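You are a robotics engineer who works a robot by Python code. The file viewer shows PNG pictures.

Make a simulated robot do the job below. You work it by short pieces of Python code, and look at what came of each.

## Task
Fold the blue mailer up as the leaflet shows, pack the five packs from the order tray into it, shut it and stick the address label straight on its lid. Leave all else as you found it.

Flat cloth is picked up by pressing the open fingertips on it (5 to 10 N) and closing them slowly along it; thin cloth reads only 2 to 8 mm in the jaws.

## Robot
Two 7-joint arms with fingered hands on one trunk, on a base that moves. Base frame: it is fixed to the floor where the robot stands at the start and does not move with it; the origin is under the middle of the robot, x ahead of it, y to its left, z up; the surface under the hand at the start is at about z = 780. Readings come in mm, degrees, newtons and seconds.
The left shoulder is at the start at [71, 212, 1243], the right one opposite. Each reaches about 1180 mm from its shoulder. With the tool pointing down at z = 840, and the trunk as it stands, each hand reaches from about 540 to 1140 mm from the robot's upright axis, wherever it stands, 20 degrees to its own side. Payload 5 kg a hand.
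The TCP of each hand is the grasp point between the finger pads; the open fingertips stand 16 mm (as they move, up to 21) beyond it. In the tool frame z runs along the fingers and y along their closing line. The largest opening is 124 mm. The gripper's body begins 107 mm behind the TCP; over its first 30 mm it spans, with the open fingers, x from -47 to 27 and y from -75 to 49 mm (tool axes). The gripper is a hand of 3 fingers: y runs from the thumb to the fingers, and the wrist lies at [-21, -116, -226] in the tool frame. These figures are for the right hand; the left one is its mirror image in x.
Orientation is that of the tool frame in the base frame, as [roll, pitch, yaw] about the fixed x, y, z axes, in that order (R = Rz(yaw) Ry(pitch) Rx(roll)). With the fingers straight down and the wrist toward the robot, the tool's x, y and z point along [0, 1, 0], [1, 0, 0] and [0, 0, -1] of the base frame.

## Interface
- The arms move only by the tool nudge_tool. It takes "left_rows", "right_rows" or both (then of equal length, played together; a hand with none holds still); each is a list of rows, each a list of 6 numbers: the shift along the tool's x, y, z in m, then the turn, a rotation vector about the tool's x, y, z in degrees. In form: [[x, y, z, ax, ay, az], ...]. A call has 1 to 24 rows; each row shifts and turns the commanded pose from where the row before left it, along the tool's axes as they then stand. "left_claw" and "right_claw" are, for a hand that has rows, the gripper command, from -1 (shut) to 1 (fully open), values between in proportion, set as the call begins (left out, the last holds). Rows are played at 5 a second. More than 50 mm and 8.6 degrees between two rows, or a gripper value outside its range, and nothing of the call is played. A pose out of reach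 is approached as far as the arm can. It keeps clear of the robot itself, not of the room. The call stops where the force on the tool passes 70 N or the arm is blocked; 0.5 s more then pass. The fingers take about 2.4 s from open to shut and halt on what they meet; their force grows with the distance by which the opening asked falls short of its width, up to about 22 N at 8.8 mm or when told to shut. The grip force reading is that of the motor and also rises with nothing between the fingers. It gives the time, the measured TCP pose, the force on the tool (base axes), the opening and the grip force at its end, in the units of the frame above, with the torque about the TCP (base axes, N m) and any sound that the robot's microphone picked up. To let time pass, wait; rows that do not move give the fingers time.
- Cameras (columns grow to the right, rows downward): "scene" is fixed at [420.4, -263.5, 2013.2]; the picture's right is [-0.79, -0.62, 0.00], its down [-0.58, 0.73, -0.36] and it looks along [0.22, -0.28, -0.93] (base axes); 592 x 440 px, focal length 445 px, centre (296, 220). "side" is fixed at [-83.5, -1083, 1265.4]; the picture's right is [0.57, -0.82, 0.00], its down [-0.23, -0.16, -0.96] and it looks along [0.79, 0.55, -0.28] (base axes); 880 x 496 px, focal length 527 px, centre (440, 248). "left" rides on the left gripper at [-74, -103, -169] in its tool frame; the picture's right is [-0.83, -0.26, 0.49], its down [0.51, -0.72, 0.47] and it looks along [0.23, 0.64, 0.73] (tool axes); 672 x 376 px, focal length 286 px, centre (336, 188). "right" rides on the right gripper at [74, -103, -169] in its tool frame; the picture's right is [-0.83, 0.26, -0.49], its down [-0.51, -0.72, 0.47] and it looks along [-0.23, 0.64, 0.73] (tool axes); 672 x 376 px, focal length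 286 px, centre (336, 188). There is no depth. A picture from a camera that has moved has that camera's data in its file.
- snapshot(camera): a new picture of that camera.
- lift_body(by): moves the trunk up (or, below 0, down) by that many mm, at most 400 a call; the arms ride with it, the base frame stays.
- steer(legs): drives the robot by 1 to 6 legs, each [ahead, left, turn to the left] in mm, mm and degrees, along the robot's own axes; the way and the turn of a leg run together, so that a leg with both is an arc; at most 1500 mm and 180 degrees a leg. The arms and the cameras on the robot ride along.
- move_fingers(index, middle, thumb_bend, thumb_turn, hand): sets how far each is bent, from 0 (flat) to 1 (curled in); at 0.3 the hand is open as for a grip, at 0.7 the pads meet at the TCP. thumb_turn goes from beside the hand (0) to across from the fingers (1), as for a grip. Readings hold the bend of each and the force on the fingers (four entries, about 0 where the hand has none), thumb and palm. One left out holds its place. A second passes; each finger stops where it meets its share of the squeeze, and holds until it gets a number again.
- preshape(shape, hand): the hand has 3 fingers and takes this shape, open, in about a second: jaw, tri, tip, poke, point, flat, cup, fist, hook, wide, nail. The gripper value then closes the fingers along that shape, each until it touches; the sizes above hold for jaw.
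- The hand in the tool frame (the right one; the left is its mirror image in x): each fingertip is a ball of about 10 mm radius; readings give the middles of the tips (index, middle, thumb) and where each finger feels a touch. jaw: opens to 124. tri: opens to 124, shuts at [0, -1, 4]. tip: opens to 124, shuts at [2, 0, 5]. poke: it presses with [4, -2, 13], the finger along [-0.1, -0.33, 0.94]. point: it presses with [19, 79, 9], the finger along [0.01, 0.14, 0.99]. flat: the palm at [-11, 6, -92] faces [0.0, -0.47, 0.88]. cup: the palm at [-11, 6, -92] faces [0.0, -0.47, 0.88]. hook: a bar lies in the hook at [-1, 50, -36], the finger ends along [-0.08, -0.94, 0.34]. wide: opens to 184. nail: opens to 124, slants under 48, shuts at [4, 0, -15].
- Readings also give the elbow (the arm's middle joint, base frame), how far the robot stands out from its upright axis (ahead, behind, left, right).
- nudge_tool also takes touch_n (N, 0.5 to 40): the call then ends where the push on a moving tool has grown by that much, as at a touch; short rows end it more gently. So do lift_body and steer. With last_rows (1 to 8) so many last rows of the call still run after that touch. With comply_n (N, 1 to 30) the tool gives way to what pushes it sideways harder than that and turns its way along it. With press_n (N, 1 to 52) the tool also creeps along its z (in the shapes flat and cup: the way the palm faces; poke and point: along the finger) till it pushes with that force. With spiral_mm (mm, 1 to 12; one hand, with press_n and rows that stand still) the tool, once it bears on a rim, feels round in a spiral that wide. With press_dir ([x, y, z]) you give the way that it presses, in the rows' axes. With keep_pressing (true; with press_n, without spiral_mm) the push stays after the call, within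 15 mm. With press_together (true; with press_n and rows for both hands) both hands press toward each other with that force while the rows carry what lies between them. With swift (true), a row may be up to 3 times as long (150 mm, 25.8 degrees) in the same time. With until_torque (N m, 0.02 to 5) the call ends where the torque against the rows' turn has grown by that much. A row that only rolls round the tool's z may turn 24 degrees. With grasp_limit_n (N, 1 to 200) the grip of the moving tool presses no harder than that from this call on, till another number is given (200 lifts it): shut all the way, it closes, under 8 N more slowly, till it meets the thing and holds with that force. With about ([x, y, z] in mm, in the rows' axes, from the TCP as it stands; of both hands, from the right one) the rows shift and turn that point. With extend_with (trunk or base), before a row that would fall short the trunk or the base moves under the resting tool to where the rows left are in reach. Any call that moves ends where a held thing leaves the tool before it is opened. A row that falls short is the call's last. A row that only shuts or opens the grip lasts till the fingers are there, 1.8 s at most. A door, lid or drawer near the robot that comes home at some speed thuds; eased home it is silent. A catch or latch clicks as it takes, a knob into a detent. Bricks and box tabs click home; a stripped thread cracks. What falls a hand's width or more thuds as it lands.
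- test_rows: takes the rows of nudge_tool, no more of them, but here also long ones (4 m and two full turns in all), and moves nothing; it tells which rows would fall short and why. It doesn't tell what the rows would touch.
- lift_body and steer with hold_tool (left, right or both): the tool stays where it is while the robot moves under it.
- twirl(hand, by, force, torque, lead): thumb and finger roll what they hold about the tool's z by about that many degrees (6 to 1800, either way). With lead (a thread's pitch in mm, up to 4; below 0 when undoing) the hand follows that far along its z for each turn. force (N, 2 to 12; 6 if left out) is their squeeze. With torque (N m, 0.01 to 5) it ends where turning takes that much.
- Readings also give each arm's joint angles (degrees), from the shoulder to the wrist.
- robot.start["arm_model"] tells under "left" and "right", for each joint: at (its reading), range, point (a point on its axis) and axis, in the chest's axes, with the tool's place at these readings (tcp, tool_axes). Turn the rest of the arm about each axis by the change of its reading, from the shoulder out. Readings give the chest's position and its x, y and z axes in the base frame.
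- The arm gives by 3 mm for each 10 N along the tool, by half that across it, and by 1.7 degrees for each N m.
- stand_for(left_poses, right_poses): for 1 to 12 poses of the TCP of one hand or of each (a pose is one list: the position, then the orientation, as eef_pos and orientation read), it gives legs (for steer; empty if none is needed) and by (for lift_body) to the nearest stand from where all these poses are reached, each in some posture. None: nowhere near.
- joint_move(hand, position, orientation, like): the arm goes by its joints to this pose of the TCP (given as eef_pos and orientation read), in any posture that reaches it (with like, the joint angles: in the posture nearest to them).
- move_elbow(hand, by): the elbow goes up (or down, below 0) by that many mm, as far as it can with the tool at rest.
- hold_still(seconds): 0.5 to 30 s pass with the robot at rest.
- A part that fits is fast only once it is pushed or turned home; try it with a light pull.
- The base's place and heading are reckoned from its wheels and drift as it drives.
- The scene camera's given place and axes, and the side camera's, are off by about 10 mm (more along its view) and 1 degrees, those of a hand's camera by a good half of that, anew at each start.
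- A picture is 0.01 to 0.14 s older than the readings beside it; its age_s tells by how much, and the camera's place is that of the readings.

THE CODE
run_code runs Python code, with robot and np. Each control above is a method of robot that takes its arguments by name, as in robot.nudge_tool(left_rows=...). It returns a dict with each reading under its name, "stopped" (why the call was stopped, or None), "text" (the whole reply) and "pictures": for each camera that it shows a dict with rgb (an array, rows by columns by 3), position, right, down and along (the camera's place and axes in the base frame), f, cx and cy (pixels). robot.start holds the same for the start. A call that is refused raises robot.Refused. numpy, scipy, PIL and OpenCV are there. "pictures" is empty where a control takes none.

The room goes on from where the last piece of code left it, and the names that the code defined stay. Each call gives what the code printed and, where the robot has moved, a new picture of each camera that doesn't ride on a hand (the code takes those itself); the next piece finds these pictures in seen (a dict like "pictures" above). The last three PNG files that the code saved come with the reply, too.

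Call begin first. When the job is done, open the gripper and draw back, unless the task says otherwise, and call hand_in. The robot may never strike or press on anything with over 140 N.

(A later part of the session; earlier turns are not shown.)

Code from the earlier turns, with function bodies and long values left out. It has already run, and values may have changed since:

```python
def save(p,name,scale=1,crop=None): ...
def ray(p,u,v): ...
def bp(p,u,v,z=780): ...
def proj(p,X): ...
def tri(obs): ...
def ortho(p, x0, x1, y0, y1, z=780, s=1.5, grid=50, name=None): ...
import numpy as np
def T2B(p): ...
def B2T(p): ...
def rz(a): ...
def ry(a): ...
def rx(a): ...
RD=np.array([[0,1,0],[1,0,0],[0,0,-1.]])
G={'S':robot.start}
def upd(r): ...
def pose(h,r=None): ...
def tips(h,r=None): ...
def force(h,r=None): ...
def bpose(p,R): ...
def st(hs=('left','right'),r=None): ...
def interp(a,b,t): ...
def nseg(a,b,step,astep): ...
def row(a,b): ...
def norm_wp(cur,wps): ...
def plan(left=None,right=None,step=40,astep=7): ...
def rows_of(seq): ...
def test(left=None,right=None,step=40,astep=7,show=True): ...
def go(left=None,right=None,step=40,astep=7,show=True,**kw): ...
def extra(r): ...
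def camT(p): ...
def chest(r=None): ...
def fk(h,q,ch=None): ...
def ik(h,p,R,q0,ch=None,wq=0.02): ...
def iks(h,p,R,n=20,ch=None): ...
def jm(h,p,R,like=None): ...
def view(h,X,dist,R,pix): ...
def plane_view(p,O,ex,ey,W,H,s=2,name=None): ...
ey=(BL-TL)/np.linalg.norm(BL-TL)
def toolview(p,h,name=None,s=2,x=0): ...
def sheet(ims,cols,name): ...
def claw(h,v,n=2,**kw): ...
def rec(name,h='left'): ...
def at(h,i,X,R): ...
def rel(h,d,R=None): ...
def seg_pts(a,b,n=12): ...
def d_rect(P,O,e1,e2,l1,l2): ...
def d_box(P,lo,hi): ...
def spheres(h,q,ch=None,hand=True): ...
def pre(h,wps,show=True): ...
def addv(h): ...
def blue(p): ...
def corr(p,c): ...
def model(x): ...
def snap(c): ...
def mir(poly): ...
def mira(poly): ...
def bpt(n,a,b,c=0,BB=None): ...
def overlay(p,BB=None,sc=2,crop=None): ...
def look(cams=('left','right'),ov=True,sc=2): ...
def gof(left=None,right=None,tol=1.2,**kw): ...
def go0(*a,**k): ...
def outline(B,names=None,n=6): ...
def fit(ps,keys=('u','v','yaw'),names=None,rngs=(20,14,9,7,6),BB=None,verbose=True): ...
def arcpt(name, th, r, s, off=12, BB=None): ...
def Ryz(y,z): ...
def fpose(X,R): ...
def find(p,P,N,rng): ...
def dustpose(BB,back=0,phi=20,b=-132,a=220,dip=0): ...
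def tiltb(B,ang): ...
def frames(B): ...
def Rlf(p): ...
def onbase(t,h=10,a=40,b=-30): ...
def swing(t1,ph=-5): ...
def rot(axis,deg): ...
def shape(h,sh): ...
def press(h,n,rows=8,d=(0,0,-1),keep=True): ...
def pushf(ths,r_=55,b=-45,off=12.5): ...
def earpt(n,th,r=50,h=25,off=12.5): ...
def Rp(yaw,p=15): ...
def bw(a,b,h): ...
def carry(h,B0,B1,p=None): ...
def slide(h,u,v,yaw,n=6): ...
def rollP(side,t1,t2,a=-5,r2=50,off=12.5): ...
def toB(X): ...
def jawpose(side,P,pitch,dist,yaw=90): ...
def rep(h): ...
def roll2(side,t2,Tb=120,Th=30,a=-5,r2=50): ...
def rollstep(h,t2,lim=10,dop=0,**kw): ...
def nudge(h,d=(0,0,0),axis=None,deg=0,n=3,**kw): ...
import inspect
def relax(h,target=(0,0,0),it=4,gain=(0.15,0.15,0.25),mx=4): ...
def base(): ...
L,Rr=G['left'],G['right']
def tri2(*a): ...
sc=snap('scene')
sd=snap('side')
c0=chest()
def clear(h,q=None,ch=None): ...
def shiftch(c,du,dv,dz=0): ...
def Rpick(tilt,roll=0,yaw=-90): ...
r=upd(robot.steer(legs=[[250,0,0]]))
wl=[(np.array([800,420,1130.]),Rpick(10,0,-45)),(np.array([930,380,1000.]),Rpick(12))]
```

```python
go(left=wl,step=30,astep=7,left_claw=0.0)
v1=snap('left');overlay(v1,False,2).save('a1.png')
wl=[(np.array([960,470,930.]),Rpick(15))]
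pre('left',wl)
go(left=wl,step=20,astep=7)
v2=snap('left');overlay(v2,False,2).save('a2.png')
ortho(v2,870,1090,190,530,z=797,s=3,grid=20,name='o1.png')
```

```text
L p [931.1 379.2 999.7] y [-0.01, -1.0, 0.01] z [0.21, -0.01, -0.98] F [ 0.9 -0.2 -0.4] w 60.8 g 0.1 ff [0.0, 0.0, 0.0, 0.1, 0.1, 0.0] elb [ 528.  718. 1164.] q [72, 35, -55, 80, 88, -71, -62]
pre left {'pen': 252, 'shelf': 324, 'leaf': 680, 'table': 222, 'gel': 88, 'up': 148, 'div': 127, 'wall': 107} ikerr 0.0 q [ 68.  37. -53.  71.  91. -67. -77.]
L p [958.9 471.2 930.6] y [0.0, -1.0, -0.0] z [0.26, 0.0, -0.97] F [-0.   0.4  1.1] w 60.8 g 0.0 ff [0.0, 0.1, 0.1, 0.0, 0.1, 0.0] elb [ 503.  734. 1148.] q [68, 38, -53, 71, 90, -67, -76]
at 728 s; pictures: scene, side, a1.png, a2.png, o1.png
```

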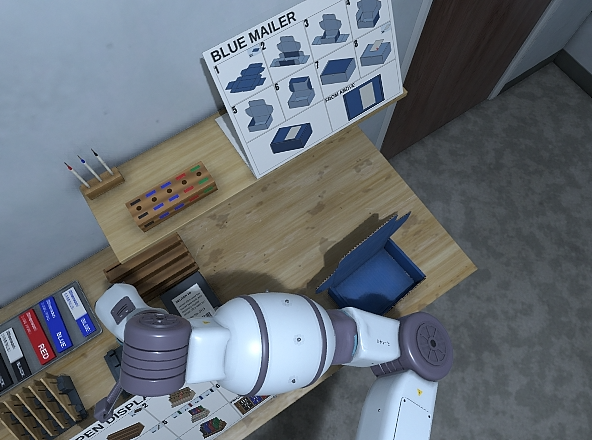

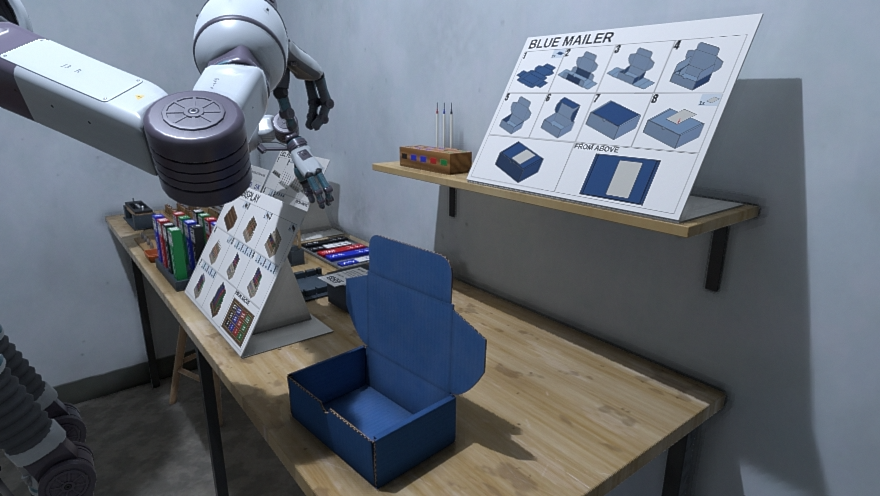

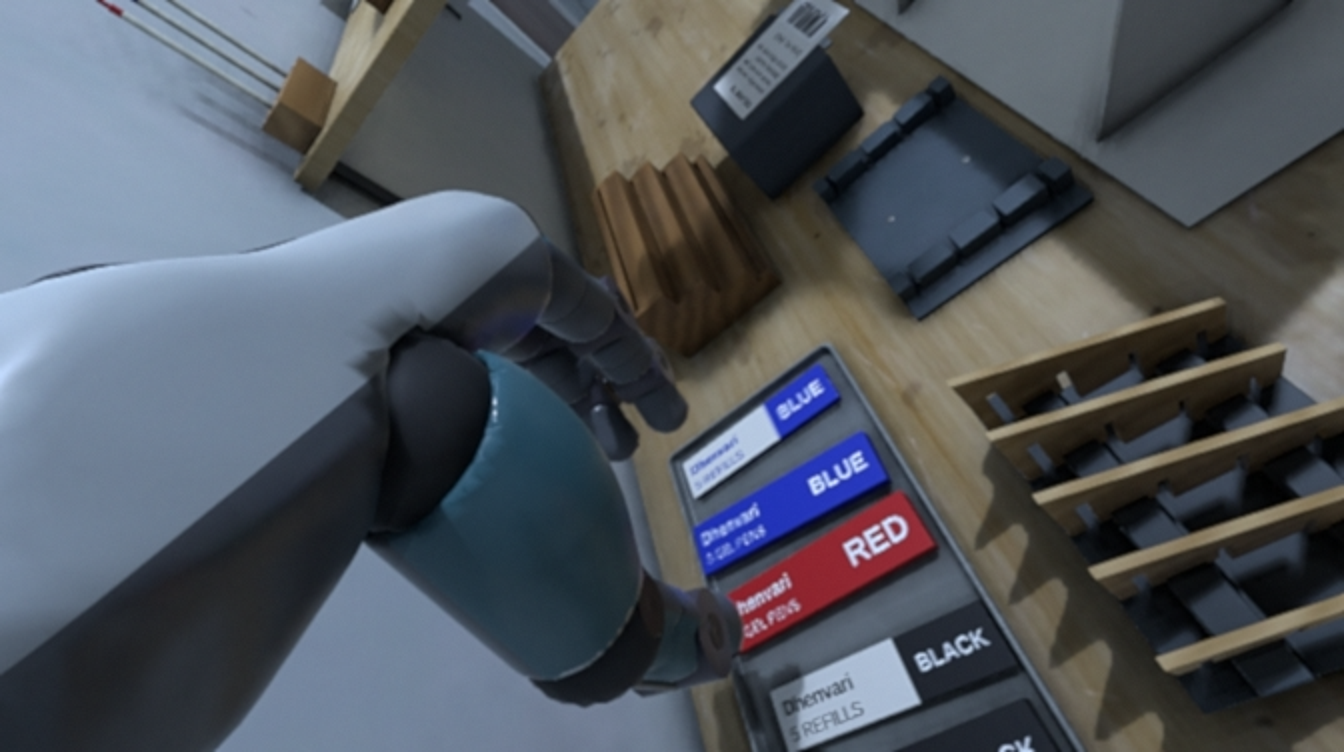

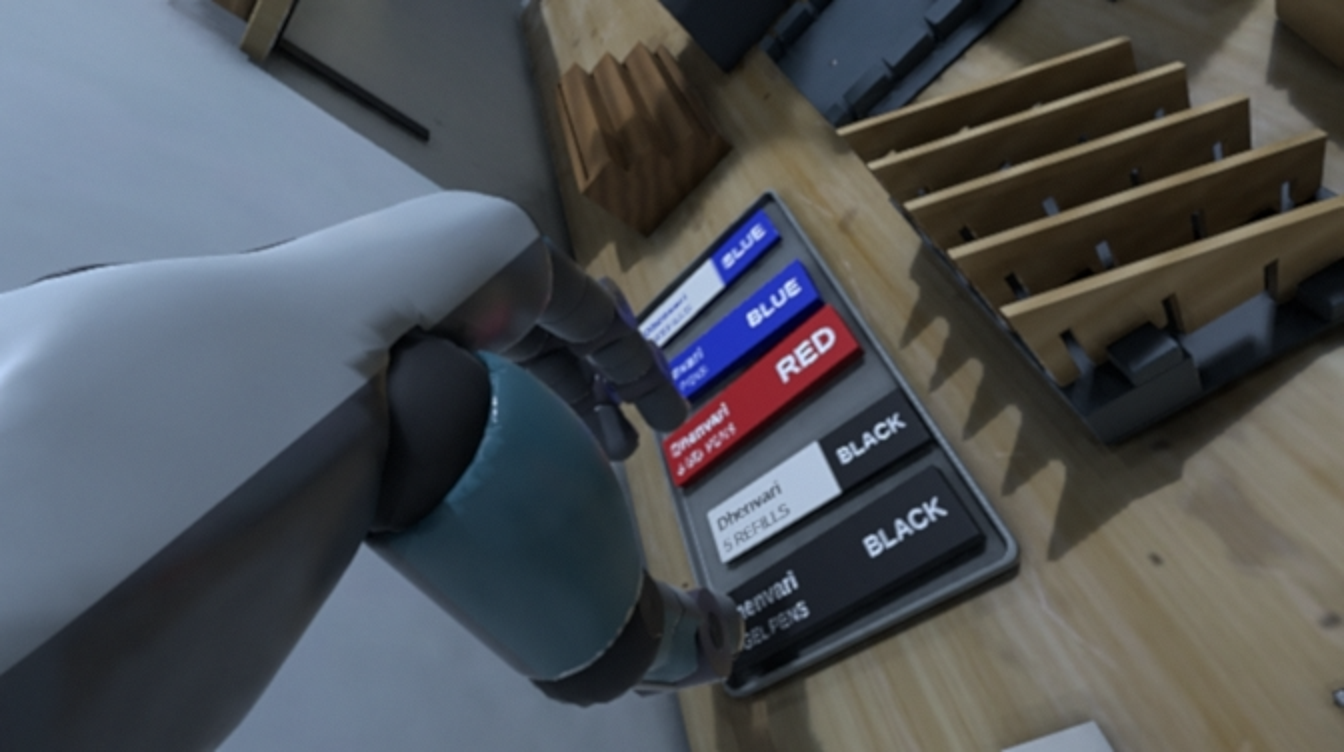

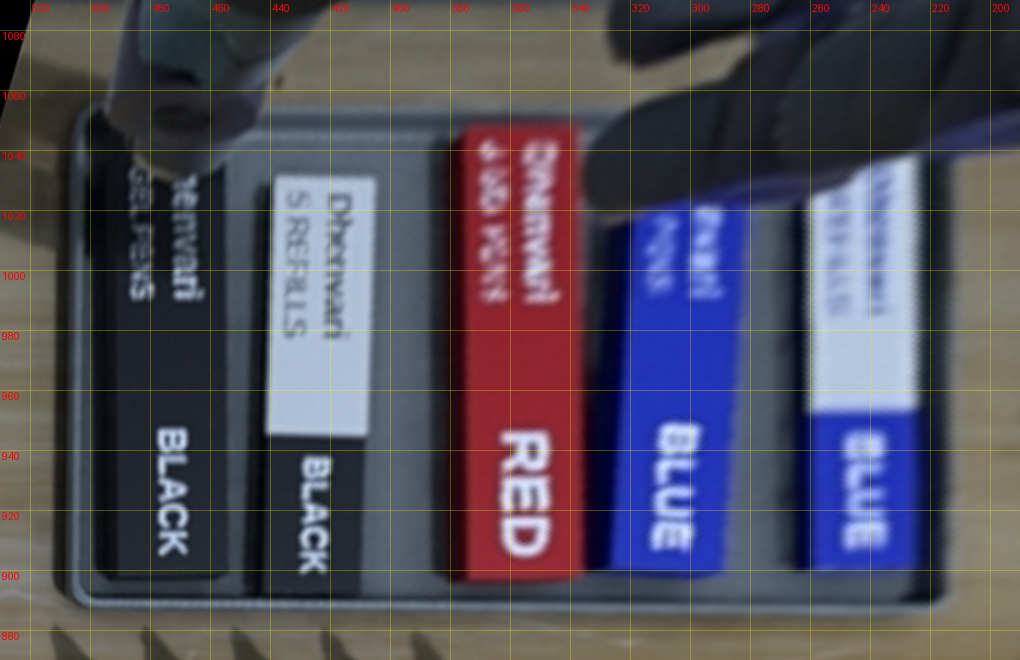

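```python
import cv2
from scipy.ndimage import map_coordinates
def sample(p,U,V,Z):
    X=np.stack([U,V,np.broadcast_to(Z,U.shape)],-1)-np.array(p['position'])
    z=X@np.array(p['along']);x=X@np.array(p['right'])/z*p['f']+p['cx'];y=X@np.array(p['down'])/z*p['f']+p['cy']
    g=p['rgb'].astype(float).mean(2)
    return map_coordinates(g,[y-0.5,x-0.5],order=1)
wl=[(np.array([1000,300,960.]),Rpick(8))]
pre('left',wl);go(left=wl,step=20,astep=7)
v3=snap('left');overlay(v3,False,2).save('a1.png')
def sweep(pa,pb,u0,u1,w0,w1):
    U,V=np.meshgrid(np.arange(u0,u1,0.7),np.arange(w0,w1,0.7));best=[]
    for z in np.arange(780,815,0.5):
        a=sample(pa,U,V,z);b=sample(pb,U,V,z);best.append((np.corrcoef(a.ravel(),b.ravel())[0,1],z))
    return [round(float(x),2) for x in max(best)]
for n,bx in dict(wb=(905,965,228,256),blue=(905,955,294,320),red=(902,950,342,370),wk=(898,955,414,438)).items():
    print(n,sweep(v1,v2,*bx),sweep(v1,v3,*bx),sweep(v2,v3,*bx))
ortho(v3,870,1090,190,530,z=795,s=3,grid=20,name='o1.png')
ortho(v1,870,1090,190,530,z=795,s=3,grid=20,name='o2.png')
```

```text
pre left {'pen': 196, 'shelf': 215, 'leaf': 578, 'table': 229, 'gel': 90, 'up': 148, 'div': 138, 'wall': 40} ikerr 0.0 q [ 77.  20. -58.  57.  88. -71. -68.]
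L p [1000.7  299.4  959.8] y [0.0, -1.0, -0.01] z [0.14, 0.01, -0.99] F [-0.1  0.2  0.3] w 60.8 g 0.1 ff [0.0, 0.1, 0.0, 0.1, 0.1, 0.0] elb [ 585.  599. 1170.] q [77, 20, -57, 57, 87, -71, -68]
wb [0.99, 790.0] [0.97, 788.5] [0.95, 790.5]
blue [0.98, 794.5] [0.94, 793.0] [0.92, 794.5]
red [0.99, 794.5] [0.96, 793.0] [0.94, 794.0]
numpy/lib/_function_base_impl.py:3065: RuntimeWarning: invalid value encountered in divide
  c /= stddev[:, None]
numpy/lib/_function_base_impl.py:3066: RuntimeWarning: invalid value encountered in divide
  c /= stddev[None, :]
wk [0.99, 790.5] [nan, 780.0] [nan, 780.0]
at 731 s; pictures: scene, side, a1.png, o1.png, o2.png
```

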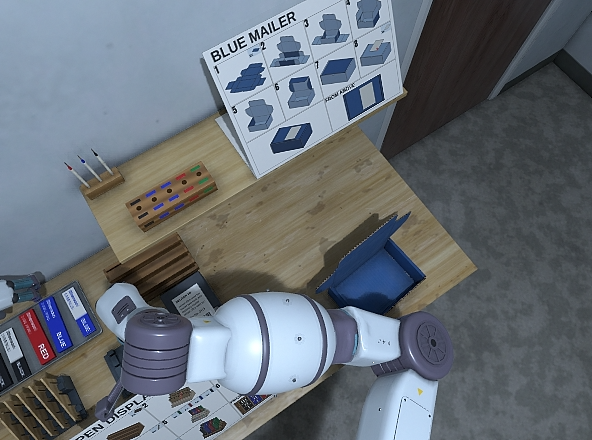

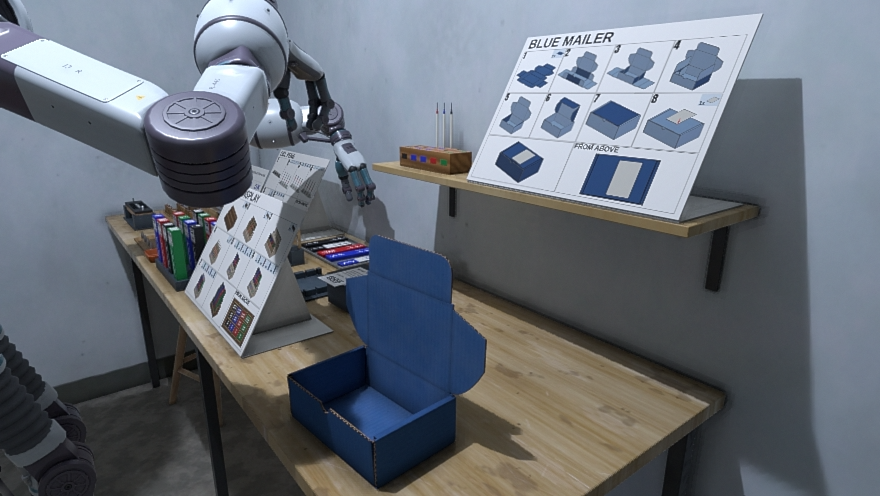

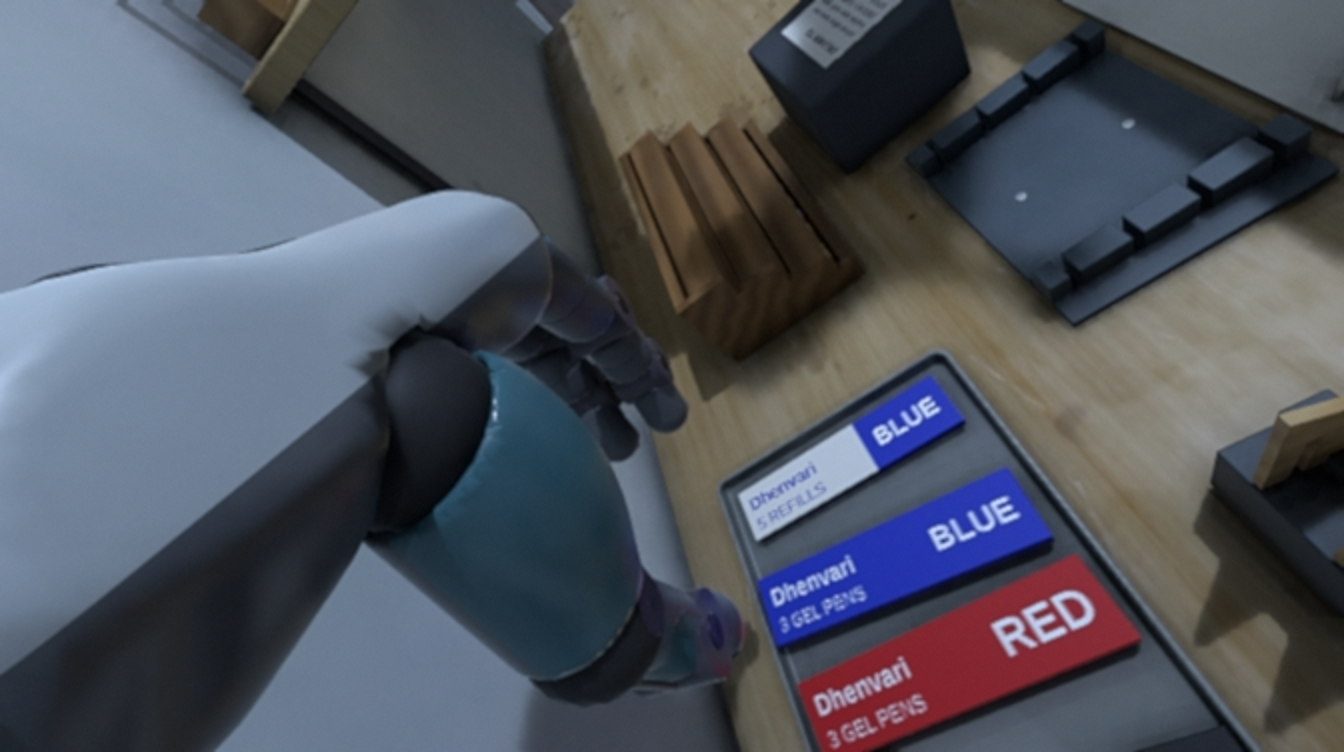

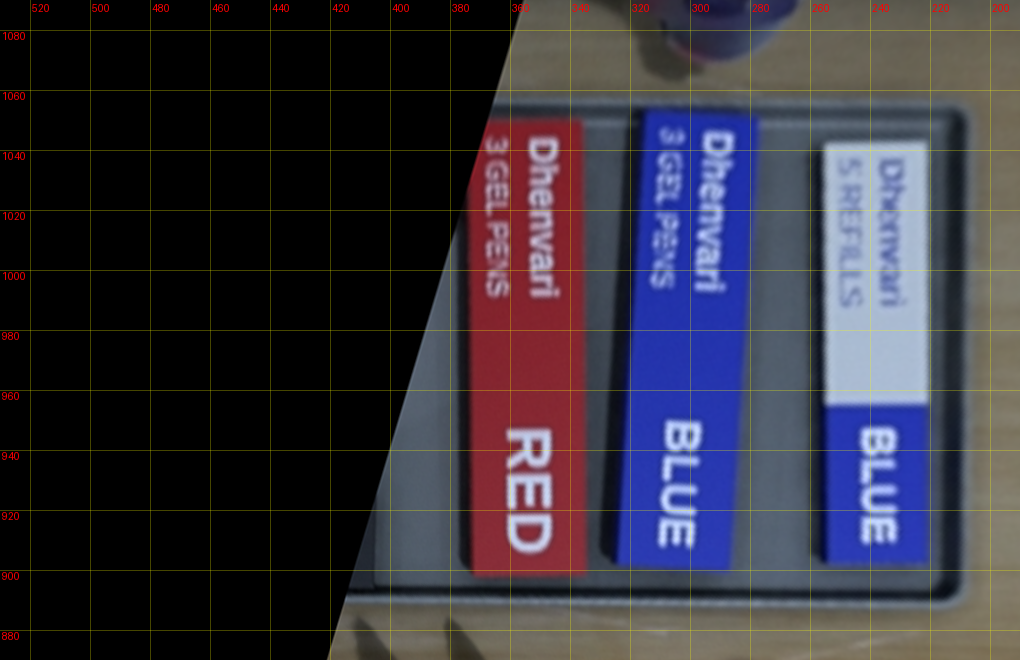

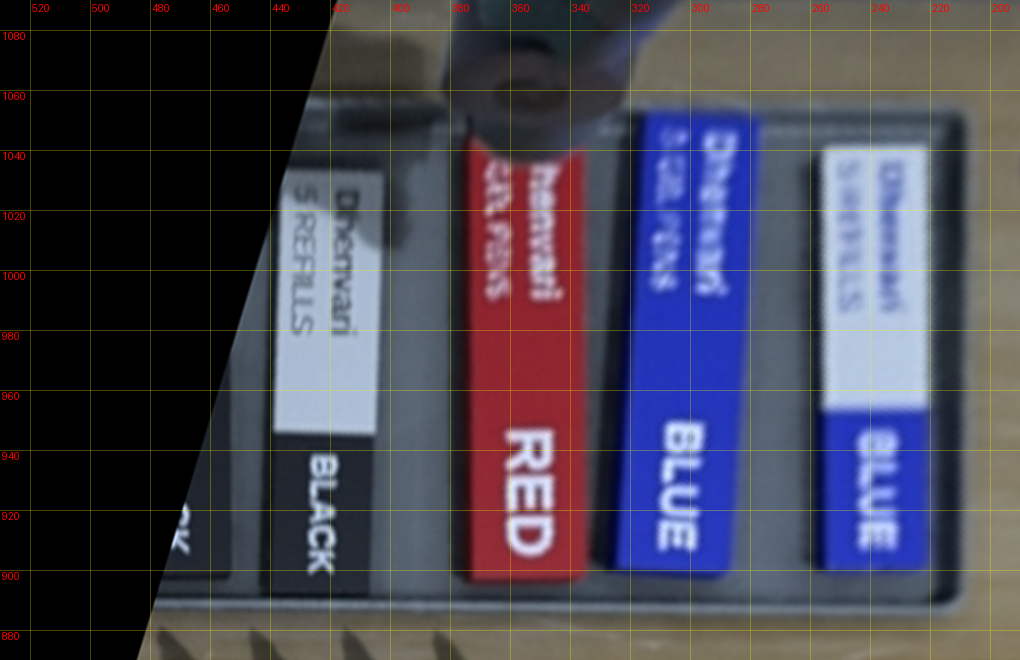

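```python
PK=dict(wb=dict(c=(973,236),yaw=0,L=142,W=35,z=790),blue=dict(c=(977,301),yaw=-3.8,L=153,W=38,z=794),red=dict(c=(974.5,354.5),yaw=0.3,L=153,W=38,z=794),
        wk=dict(c=(963,420),yaw=-1.5,L=142,W=35,z=790),black=dict(c=(974,473),yaw=0,L=153,W=38,z=794))
from PIL import Image,ImageDraw
def showpk(h='left',sc=3,crop=(200,100,560,376),name='a1.png'):
    p=snap(h);G[h]=p
    im=Image.fromarray(p['rgb']).resize((672*sc,376*sc),Image.LANCZOS);d=ImageDraw.Draw(im)
    for k,P in PK.items():
        pts=[np.array([*P['c'],P['z']])+rz(P['yaw'])@[a*P['L']/2,b*P['W']/2,0] for a,b in((1,1),(1,-1),(-1,-1),(-1,1),(1,1))]
        d.line([tuple(np.array(proj(p,x))[:2]*sc) for x in pts],fill='yellow')
    for t in tips(h):
        x,y=np.array(proj(p,t))[:2]*sc;r=10*286/np.dot(t-p['position'],p['along'])*sc
        d.ellipse([x-r,y-r,x+r,y+r],outline='red')
    im.crop([c*sc for c in crop]).save(name)
wl=[(np.array([968,359,900.]),Rpick(1)),(np.array([968,359,828.]),Rpick(1))]
pre('left',wl);test(left=wl)
go(left=wl[:1],step=20,left_claw=43/62-1)
gof(left=wl[1:],step=12)
print(tips('left'));showpk()
```

```text
pre left {'pen': 188, 'shelf': 235, 'leaf': 598, 'table': 123, 'gel': 43, 'up': 108, 'div': 79, 'wall': 41} ikerr 0.0 q [ 71.  20. -57.  47.  90. -72. -78.]
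every row is in reach
left fingertips at the last pose, as now bent (base frame): [[1010.0, 24.0, 823.0], [1034.0, 17.0, 823.0], [1043.0, 101.0, 824.0]]
L p [967.  359.1 900.1] y [0.0, -1.0, 0.01] z [0.02, -0.01, -1.0] F [-0.1 -0.7 -0.9] w 40.7 g 0.0 ff [0.0, 0.0, 0.0, 0.1, 0.0, 0.0] elb [ 567.  626. 1149.] q [73, 23, -57, 54, 91, -75, -72]
L p [968.3 359.8 827.6] y [0.0, -1.0, 0.0] z [0.01, -0.0, -1.0] F [ 0.8 -0.2 -0.2] w 44.0 g 0.0 ff [0.0, 0.0, 0.1, 0.0, 0.0, 0.0] elb [ 566.  597. 1127.] q [71, 20, -58, 46, 92, -72, -78]
[[960.3 328.9 822.4]
 [984.6 329.  822.7]
 [967.8 392.9 824.4]]
at 734 s; pictures: scene, side, a1.png
```

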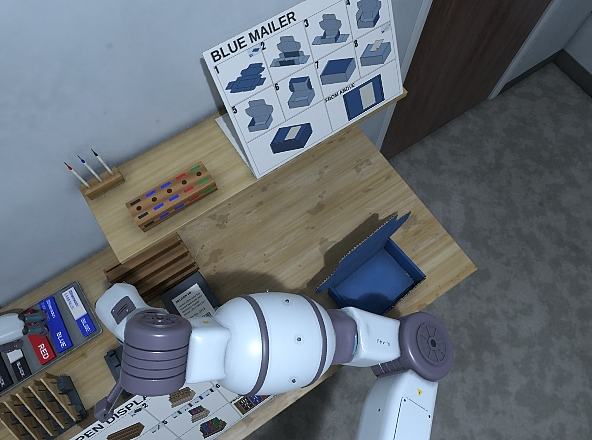

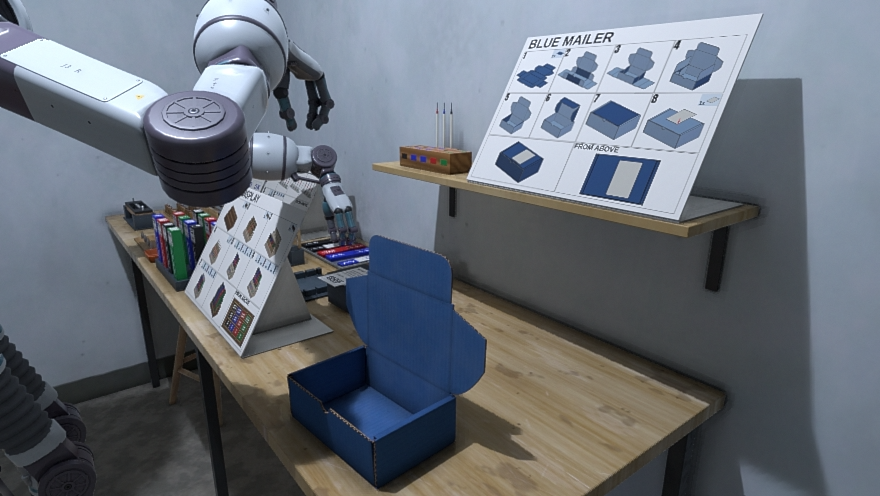

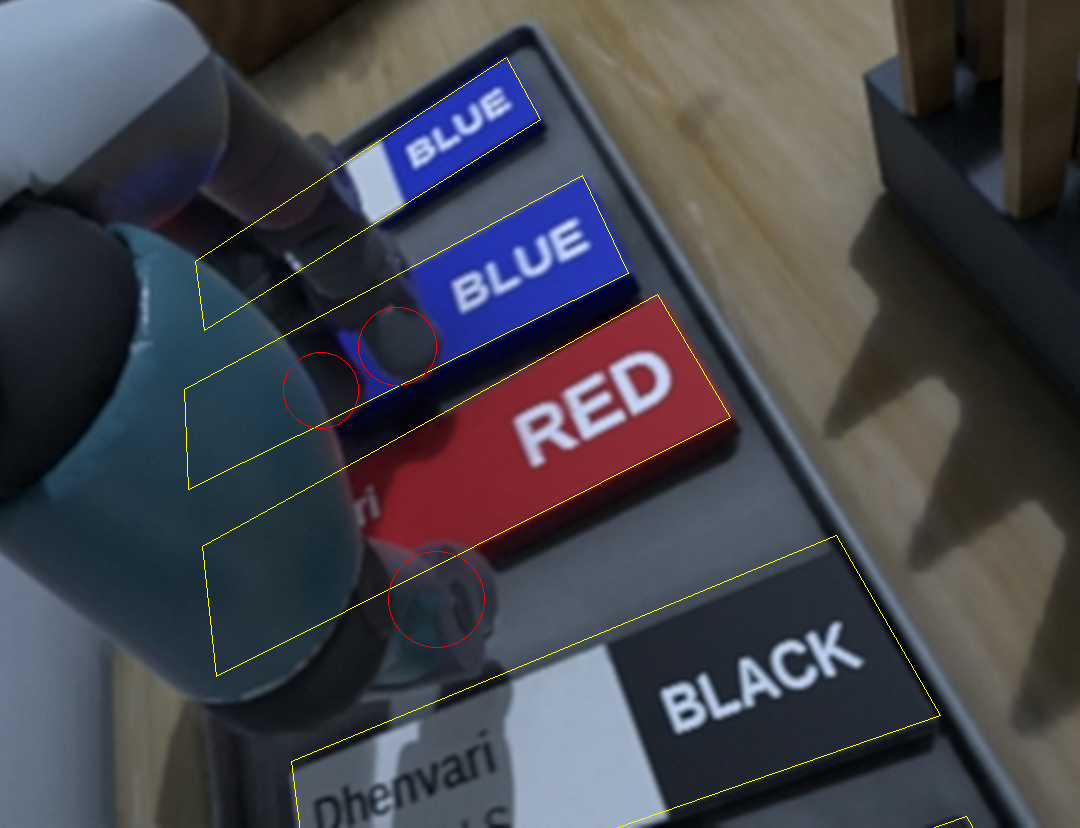

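```python
def rp(h='left'):
    r=upd(robot.hold_still(seconds=0.5));t=tips(h)
    print(h,'tips',t.round(1).tolist(),'F',force(h).round(1),'ff',[r[h+'_finger forces'][i] for i in (0,1,4,5)],'w',r[h+'_width']);extra(r)
R=Rpick(1)
go(left=[(np.array([968,358.8,812.]),R)],step=6,show=False);rp()
r=go(left=[(np.array([968,358.8,794.]),R)],step=2,touch_n=3);rp();showpk()
```

```text
left tips [[960.6, 327.4, 807.2], [984.9, 327.6, 807.7], [968.1, 391.4, 809.7]] F [-0.1  1.   0.8] ff [0.0, 0.0, 0.1, 0.0] w 44.0
   >> stopped in row 6 (left hand): the force on the tool changed by as much as was asked; the commanded pose now lies on the row's line, as far along as the tool got
STOPPED: stopped in row 6 (left hand): the force on the tool changed by as much as was asked; the commanded pose now lies on the row's line, as far along as the tool got
L p [966.8 358.4 805. ] y [0.0, -1.0, -0.0] z [0.02, 0.0, -1.0] F [-0.1 -0.9  0.1] w 43.2 g 0.0 ff [0.1, 0.1, 0.1, 0.1, 0.0, 0.0] elb [ 566.  591. 1124.] q [70, 18, -58, 44, 91, -70, -80]
left tips [[958.6, 328.2, 801.0], [983.1, 327.7, 800.1], [966.4, 391.7, 802.5]] F [-0.2  0.4 -0.4] ff [0.1, 0.0, 0.1, 0.0] w 45.0
at 738 s; pictures: scene, side, a1.png
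```

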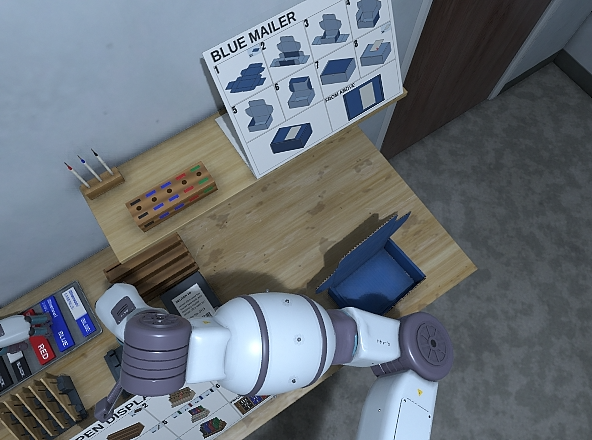

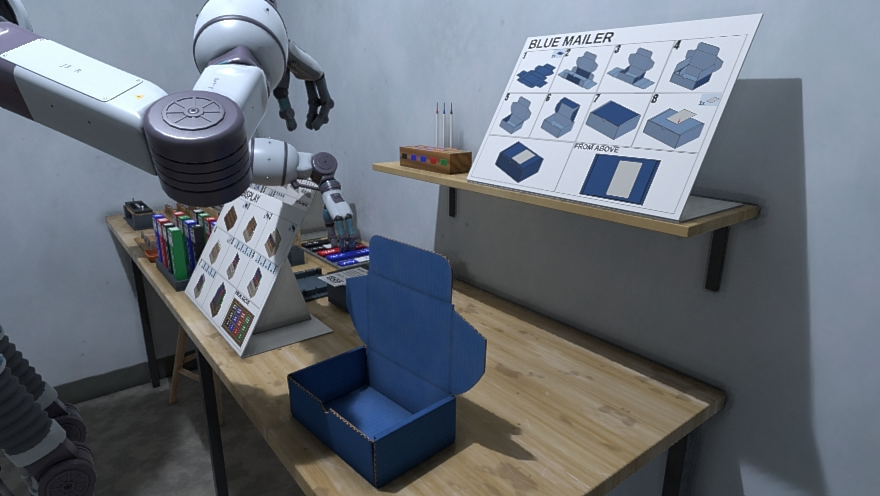

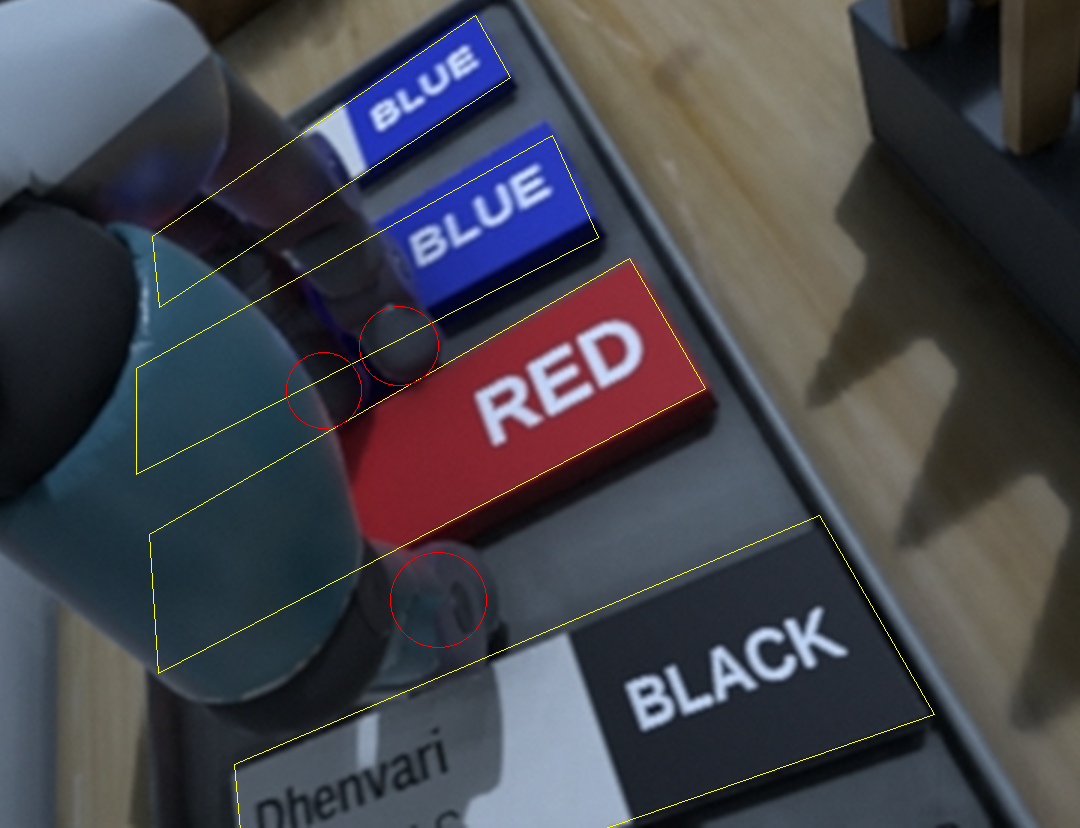

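```python
press('left',4,rows=10,keep=False);rp();showpk()
```

```text
L p [966.9 358.5 798.9] y [0.0, -1.0, 0.0] z [0.02, -0.0, -1.0] F [0.1 0.9 4.7] w 43.5 g 0.1 ff [5.4, 0.1, 0.1, 0.0, 0.0, 0.1] elb [ 565.  585. 1121.] q [70, 18, -58, 43, 91, -70, -81]
left tips [[959.1, 328.9, 793.7], [983.3, 326.1, 794.7], [966.6, 391.8, 796.3]] F [0.1 1.4 5.9] ff [5.8, 0.0, 0.1, 0.1] w 42.9
at 740 s; pictures: scene, side, a1.png
```

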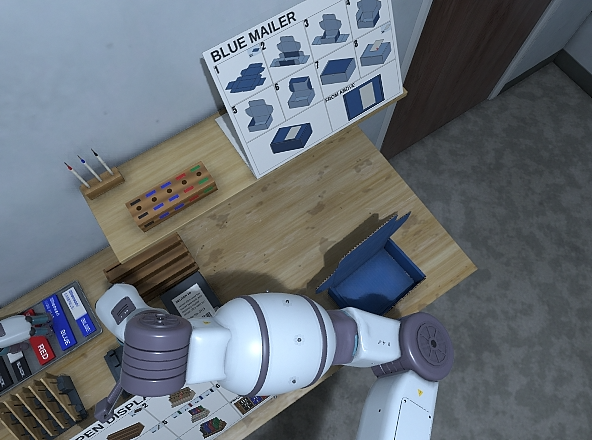

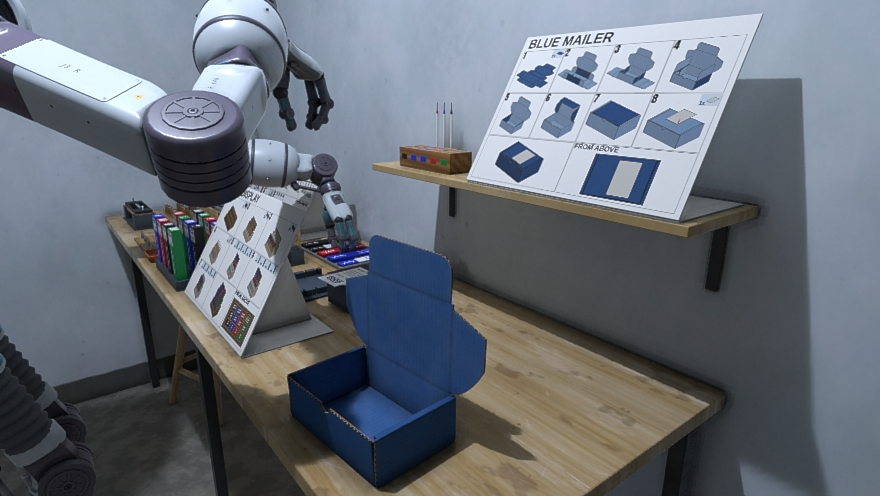

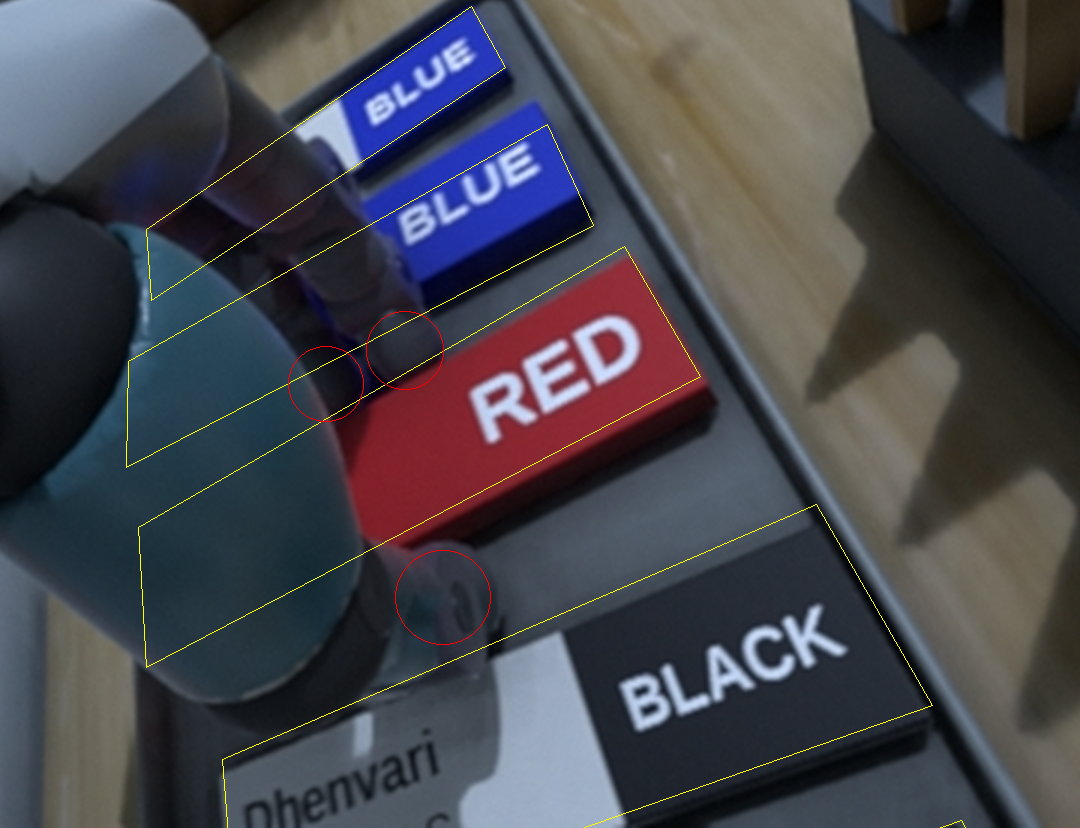

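```python
print(G['S'].get('left_touch'),G['S']['left_fingertips'])
nudge('left',(0,0,-0.3),axis=(-1,0,0),deg=2.3,n=3);rp()
r=claw('left',-1,n=4,grasp_limit_n=10);extra(r);rp();print(G['S'].get('left_touch'))
nudge('left',(0,0,24),n=4);rp();showpk()
```

```text
[[-13.1, 31.0, 15.1], None, None] [[-8.0, 29.5, 5.3], [16.2, 32.4, 4.9], [-0.3, -33.3, 2.7]]
left tips [[960.4, 327.9, 797.6], [983.3, 327.7, 798.2], [968.1, 390.8, 796.4]] F [-0.5  0.8  8.4] ff [0.0, 0.1, 9.2, 0.0] w 41.1
left tips [[961.0, 334.2, 796.8], [984.3, 332.7, 797.9], [968.3, 387.0, 796.6]] F [-1.4  2.6  7.9] ff [5.3, 2.9, 16.5, 0.1] w 32.7
[[-9.5, 18.1, 4.3], [15.2, 16.4, 5.9], [-2.6, -27.7, 9.3]]
left tips [[961.2, 333.8, 819.1], [985.2, 333.1, 820.1], [968.5, 386.5, 818.9]] F [ 0.2 -0.3 -0.1] ff [5.9, 3.4, 9.5, 0.1] w 32.3
at 746 s; pictures: scene, side, a1.png
```

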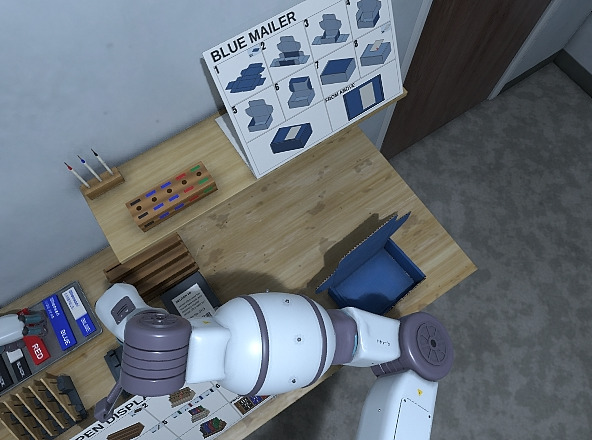

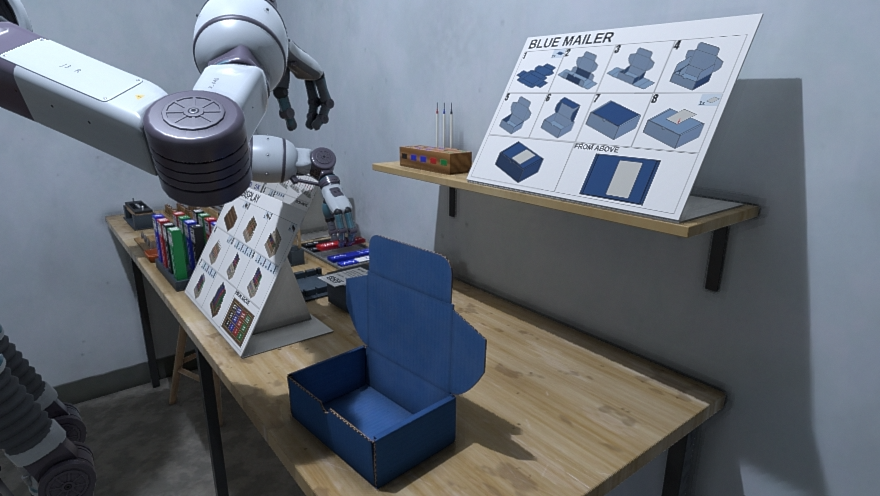

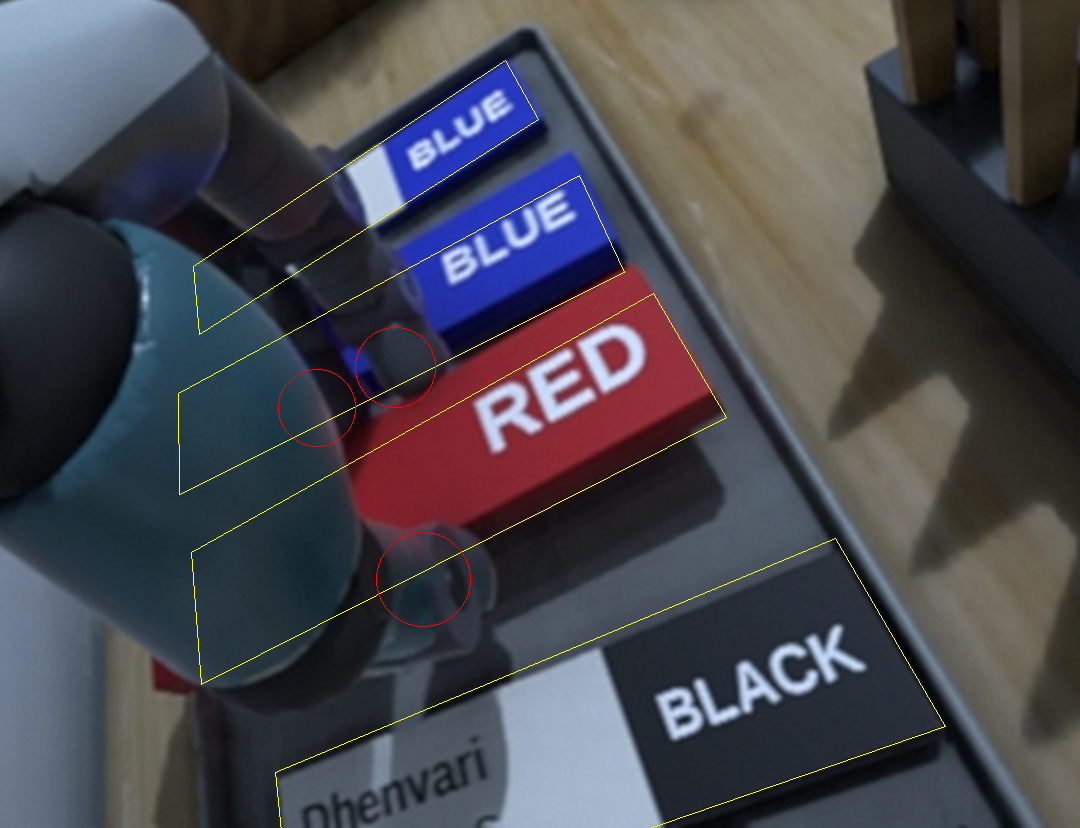

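```python
def holding(h='left'):
    r=G['S'];return r[h+'_width']>20 and r[h+'_finger forces'][4]>2
def relpack():
    p,R=pose('left');return p,R
G['Rg']=pose('left')[1]
def tocarry():
    p,R=pose('left')
    wl=[(p+[0,0,60],R),(np.array([900,380,1000.]),R),(np.array([790,420,1130.]),rz(45)@R),(np.array([720,440,1190.]),rz(90)@R)]
    m,e=pre('left',wl)
    assert min(m.values())>5 and e<2
    go(left=wl,step=22,astep=5);print('holding',holding())
def driveto(u,v,hd=0):
    b=base();d=rz(-b[2])@np.array([u-b[0],v-b[1],0])
    r=upd(robot.steer(legs=[[float(d[0]),float(d[1]),float(hd-b[2])]]));extra(r);print('base',base(),r['stopped'])
tocarry()
driveto(-100,-560);print(holding());st('left');st('right')
look(('left','right'))
```

```text
pre left {'pen': 197, 'shelf': 287, 'leaf': 645, 'table': 148, 'gel': 43, 'up': 118, 'div': 99, 'wall': 43} ikerr 0.0 q [  73.   52.  -47.  133.   51. -101.   61.]
L p [ 720.4  442.6 1189.2] y [1.0, 0.0, 0.03] z [0.03, 0.02, -1.0] F [-0.3 -0.3 -0.5] w 32.3 g 10.2 ff [5.9, 3.4, 0.0, 0.0, 9.4, 0.0] elb [ 447.  837. 1234.] q [75, 54, -49, 133, 52, -99, 62]
holding True
base [ -99.  -565.    -0.3] None
True
L p [ 483.9 -383.9 1188.1] y [1.0, -0.01, 0.03] z [0.04, 0.02, -1.0] F [ 0.5  0.1 -0.3] w 32.3 g 9.7 ff [6.2, 3.3, 0.0, 0.1, 9.6, 0.1] elb [ 215.   13. 1234.] q [75, 54, -49, 133, 52, -99, 62]
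R p [ 481.4 -798.3 1200.6] y [0.99, 0.17, 0.0] z [0.0, -0.0, -1.0] F [-0.3 -0.1  0.1] w 27.1 g 0.1 ff [0.0, 0.1, 0.1, 0.0, 0.0, 0.1] elb [  173. -1158.  1193.] q [64, 54, -32, 130, 58, -97, 44]
at 760 s; pictures: scene, side, left.png, right.png
```

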